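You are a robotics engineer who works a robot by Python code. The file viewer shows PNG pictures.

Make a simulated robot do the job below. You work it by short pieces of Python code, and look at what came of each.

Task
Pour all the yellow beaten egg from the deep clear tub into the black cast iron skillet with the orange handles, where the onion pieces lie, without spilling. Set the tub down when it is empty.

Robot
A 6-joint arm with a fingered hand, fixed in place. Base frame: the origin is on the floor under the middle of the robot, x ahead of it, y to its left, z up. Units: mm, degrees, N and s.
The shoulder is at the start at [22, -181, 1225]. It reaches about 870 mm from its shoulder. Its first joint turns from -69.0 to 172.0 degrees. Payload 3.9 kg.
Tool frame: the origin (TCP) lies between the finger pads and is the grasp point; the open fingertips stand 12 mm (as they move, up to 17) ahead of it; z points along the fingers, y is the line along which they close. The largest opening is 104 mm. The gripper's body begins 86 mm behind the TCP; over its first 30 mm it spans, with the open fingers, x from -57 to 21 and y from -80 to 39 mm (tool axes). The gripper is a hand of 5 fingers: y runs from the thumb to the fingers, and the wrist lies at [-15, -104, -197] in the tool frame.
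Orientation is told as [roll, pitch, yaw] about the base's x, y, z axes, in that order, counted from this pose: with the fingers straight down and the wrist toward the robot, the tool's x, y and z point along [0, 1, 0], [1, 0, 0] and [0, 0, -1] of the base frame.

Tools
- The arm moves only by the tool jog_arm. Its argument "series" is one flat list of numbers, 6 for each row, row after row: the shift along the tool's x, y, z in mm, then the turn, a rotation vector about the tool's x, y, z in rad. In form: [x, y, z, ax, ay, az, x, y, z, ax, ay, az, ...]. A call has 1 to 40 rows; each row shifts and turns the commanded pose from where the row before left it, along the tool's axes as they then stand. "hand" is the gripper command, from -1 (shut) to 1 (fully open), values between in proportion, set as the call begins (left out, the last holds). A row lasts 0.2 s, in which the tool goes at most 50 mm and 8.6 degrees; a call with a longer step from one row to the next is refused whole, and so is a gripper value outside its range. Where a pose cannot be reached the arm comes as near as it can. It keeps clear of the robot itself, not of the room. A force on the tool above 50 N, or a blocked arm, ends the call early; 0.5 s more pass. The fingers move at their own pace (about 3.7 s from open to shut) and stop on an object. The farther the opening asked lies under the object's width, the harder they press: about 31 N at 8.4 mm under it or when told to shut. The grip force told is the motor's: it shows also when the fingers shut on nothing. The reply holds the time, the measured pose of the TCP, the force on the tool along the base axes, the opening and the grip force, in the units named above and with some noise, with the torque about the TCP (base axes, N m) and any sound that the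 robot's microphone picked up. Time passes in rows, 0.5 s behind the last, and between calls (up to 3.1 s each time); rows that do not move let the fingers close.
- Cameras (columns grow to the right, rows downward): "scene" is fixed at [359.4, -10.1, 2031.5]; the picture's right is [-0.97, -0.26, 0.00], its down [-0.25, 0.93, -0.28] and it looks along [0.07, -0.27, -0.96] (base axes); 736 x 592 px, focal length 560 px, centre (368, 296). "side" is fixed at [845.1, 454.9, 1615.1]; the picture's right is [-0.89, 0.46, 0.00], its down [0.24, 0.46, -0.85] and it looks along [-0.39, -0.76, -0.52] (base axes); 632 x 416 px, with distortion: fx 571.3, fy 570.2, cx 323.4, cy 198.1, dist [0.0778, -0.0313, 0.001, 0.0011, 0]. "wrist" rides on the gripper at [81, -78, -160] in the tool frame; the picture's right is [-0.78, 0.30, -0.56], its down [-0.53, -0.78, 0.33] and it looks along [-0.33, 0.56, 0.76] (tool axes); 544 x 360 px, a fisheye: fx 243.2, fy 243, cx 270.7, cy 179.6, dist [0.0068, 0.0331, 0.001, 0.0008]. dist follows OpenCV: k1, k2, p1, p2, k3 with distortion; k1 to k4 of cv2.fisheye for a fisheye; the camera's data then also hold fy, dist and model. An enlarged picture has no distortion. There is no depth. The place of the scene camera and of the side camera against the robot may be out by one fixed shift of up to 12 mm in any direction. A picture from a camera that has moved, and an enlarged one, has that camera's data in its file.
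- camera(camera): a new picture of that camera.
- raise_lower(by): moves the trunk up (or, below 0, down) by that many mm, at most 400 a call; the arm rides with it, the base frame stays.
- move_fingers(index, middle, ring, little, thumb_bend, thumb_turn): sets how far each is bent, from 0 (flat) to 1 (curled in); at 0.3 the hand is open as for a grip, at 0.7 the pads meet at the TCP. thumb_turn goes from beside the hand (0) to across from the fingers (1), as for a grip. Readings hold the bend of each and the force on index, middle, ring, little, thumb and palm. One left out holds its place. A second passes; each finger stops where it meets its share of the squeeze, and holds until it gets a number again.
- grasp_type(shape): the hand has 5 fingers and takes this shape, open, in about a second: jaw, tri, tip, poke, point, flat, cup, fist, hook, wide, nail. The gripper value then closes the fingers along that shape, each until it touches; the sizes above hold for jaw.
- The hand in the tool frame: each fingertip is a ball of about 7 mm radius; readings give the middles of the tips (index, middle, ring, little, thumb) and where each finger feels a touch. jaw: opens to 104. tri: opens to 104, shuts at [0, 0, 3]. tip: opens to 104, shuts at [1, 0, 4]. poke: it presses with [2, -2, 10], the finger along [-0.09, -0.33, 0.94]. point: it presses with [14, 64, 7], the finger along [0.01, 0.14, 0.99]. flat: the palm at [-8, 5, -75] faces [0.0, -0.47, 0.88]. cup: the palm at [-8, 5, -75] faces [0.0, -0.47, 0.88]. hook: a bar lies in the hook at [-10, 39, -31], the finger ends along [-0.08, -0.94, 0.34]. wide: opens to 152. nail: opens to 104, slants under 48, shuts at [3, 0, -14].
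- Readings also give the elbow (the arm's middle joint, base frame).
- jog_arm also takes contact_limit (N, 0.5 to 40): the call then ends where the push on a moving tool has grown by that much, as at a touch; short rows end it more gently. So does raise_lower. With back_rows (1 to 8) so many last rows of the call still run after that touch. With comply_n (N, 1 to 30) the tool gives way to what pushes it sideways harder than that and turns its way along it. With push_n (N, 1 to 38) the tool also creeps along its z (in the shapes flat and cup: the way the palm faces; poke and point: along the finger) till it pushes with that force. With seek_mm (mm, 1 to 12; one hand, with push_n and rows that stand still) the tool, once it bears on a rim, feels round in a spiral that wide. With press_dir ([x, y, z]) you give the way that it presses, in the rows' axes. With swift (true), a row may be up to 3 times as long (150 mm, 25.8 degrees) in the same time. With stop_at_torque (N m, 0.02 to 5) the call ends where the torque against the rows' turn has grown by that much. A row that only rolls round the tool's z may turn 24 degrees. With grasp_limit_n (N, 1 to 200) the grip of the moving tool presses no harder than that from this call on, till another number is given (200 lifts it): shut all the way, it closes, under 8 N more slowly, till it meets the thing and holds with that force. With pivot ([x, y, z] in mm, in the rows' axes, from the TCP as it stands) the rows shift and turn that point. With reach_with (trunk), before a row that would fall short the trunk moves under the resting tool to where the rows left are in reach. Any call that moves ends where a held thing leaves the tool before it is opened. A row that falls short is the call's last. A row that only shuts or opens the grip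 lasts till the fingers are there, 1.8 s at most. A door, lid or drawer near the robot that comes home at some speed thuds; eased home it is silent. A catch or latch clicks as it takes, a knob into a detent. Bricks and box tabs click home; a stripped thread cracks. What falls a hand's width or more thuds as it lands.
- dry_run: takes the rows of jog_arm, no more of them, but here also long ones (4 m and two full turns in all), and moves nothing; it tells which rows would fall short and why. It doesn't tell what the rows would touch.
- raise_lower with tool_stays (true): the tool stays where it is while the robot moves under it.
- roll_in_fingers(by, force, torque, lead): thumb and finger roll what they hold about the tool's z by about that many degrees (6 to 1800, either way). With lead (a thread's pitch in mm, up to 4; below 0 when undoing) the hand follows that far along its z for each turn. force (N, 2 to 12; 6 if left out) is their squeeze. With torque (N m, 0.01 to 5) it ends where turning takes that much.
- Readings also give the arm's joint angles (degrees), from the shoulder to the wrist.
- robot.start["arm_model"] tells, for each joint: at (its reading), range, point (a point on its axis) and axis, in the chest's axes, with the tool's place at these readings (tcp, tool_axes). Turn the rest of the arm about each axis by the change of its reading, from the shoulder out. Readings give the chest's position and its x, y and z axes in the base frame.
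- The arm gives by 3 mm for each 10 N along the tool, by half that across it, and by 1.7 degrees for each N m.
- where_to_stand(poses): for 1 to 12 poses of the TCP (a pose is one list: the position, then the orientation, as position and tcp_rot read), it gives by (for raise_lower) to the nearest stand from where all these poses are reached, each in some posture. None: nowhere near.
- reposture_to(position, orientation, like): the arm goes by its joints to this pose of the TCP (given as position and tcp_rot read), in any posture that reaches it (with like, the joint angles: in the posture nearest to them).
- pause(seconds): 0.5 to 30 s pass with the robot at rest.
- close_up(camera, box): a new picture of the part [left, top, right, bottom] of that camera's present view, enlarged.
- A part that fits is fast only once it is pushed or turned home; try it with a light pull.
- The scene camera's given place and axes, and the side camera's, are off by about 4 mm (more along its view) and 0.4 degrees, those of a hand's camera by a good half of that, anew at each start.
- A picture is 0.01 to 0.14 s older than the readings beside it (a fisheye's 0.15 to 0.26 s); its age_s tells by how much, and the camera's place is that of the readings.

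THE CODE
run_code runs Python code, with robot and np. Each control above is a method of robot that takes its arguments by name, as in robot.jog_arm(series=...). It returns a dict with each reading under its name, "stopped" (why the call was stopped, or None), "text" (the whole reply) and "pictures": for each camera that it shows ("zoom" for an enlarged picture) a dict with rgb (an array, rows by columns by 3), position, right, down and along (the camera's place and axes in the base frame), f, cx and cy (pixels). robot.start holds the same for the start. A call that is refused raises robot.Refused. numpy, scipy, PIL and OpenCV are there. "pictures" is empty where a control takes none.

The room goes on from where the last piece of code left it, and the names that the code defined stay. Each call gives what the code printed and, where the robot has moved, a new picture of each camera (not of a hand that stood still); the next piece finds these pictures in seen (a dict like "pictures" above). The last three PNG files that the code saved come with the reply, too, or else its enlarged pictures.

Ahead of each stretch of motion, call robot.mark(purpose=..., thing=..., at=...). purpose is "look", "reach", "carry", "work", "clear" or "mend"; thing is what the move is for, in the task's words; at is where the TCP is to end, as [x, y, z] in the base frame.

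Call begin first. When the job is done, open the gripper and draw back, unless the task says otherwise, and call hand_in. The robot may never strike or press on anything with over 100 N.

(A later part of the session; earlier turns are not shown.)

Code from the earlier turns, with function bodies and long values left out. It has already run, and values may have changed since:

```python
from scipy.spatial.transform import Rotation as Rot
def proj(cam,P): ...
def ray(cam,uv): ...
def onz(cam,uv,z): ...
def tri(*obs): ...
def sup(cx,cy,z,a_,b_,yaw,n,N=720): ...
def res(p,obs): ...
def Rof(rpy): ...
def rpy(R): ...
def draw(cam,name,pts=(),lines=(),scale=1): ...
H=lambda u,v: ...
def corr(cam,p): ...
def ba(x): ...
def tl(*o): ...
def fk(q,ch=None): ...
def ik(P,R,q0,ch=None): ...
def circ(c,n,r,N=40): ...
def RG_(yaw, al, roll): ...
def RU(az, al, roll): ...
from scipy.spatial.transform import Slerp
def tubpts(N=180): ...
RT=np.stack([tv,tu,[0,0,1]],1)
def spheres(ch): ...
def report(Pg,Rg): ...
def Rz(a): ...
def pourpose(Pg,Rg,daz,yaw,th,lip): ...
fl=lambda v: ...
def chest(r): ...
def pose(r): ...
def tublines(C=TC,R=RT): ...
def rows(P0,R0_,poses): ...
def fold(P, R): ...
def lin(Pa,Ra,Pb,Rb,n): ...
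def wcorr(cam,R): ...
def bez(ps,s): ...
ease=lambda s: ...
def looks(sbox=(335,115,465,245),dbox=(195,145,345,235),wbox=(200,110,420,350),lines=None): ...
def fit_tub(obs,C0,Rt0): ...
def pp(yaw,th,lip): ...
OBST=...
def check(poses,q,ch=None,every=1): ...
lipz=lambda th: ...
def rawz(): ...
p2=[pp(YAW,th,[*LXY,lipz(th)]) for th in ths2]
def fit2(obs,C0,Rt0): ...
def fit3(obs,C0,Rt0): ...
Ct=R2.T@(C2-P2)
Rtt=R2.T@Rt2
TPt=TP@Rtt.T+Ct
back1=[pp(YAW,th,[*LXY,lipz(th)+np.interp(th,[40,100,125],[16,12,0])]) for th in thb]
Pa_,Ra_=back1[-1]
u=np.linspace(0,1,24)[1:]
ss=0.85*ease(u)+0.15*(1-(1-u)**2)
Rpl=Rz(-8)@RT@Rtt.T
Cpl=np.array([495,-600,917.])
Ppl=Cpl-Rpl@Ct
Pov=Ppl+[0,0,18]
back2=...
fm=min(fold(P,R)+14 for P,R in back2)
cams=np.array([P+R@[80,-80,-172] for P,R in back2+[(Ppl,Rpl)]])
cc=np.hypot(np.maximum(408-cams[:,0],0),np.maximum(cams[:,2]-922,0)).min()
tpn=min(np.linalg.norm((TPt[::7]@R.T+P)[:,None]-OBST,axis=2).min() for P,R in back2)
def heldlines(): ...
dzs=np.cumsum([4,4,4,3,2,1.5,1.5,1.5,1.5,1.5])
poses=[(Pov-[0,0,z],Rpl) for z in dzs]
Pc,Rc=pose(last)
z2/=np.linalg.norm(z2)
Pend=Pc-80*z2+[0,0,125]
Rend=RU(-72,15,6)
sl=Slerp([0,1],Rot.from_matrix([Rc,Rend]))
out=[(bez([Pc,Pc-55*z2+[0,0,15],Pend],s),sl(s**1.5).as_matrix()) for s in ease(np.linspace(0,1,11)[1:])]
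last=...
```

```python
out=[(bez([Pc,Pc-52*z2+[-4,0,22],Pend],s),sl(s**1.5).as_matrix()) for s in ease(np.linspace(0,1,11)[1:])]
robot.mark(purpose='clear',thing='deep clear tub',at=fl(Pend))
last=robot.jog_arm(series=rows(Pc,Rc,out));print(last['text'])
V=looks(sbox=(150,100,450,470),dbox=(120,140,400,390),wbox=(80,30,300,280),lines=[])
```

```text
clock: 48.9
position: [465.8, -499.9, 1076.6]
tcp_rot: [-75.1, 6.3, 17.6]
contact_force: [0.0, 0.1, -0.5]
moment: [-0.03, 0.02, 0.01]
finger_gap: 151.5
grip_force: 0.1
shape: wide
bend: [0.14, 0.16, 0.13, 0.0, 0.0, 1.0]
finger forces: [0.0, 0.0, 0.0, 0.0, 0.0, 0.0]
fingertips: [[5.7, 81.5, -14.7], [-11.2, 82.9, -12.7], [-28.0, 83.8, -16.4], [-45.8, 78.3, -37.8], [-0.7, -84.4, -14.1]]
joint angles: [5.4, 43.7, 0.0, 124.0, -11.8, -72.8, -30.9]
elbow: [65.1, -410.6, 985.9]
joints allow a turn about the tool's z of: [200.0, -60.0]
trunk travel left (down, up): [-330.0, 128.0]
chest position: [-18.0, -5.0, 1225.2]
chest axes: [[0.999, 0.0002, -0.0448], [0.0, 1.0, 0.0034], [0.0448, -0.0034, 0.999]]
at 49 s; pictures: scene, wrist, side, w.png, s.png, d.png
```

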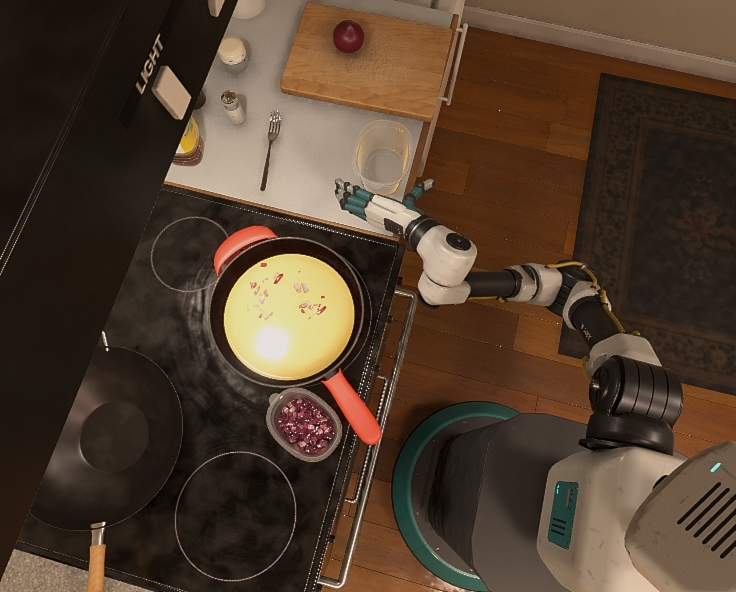

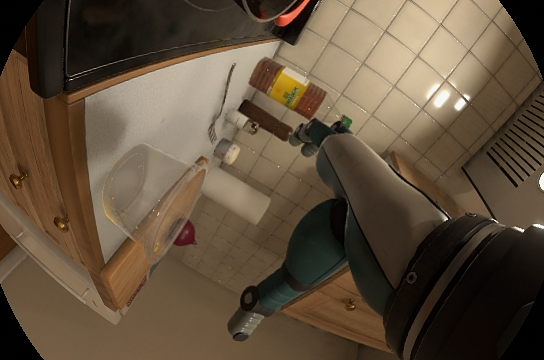

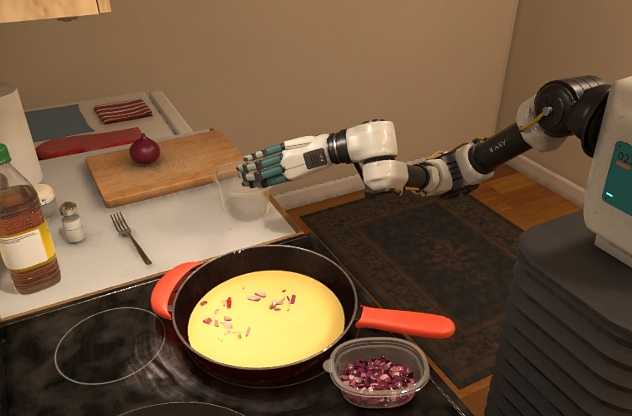

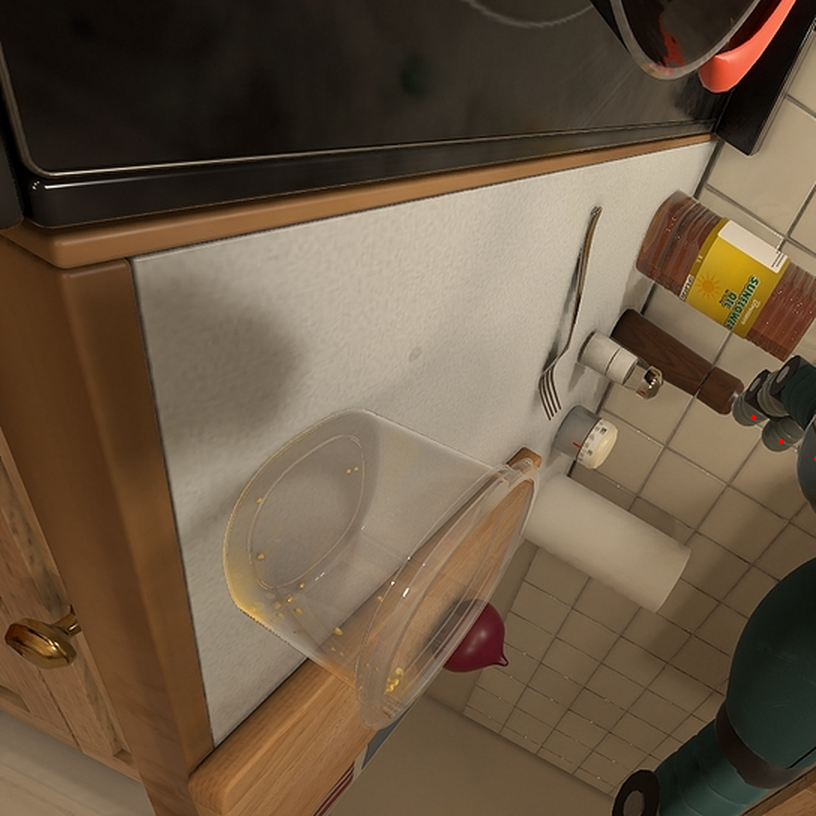

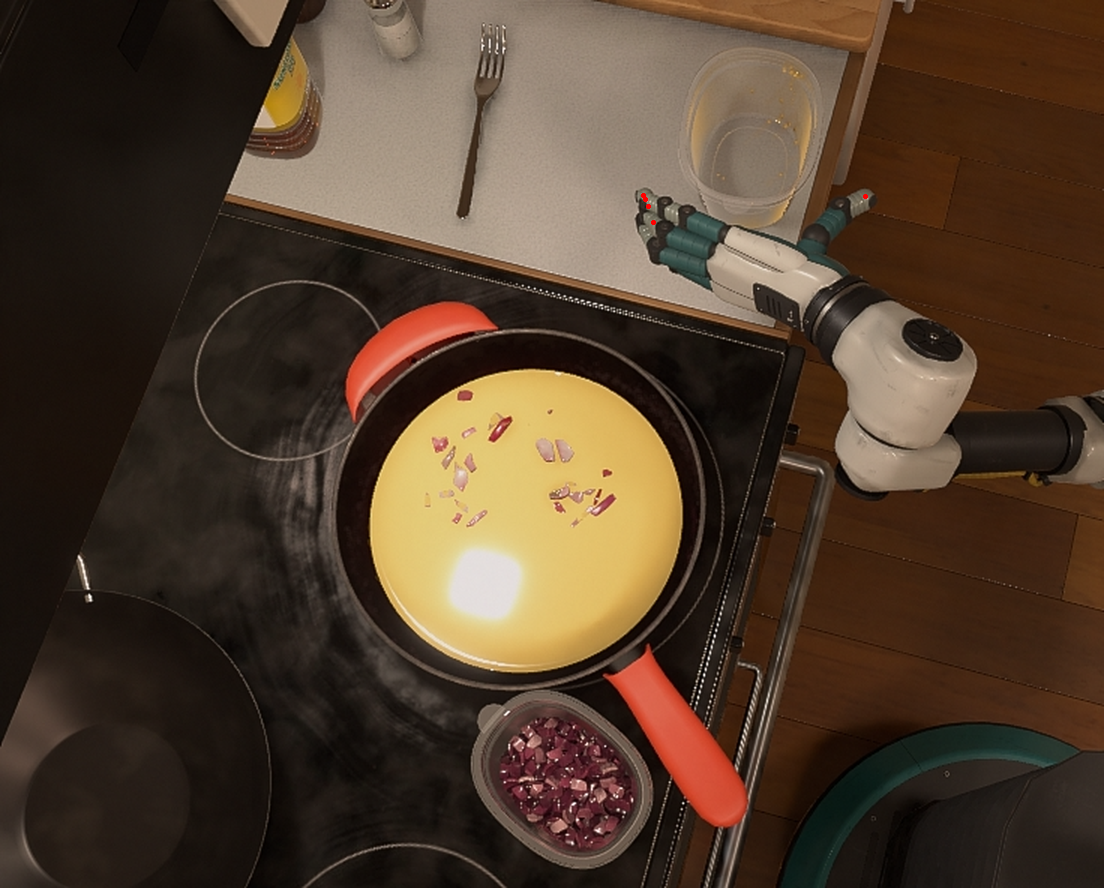

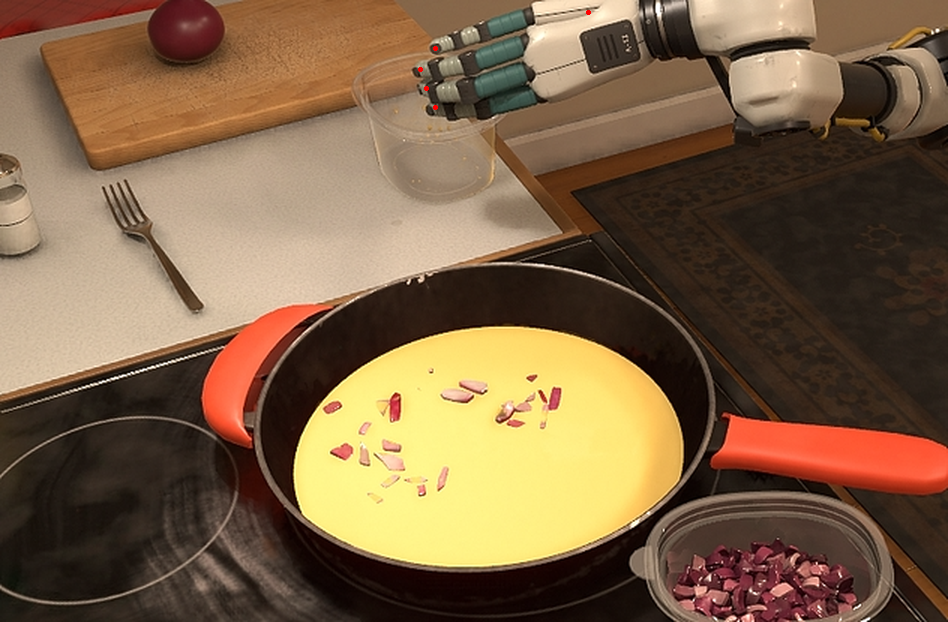

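Request:
hand_in()

```text
Handed in.
```

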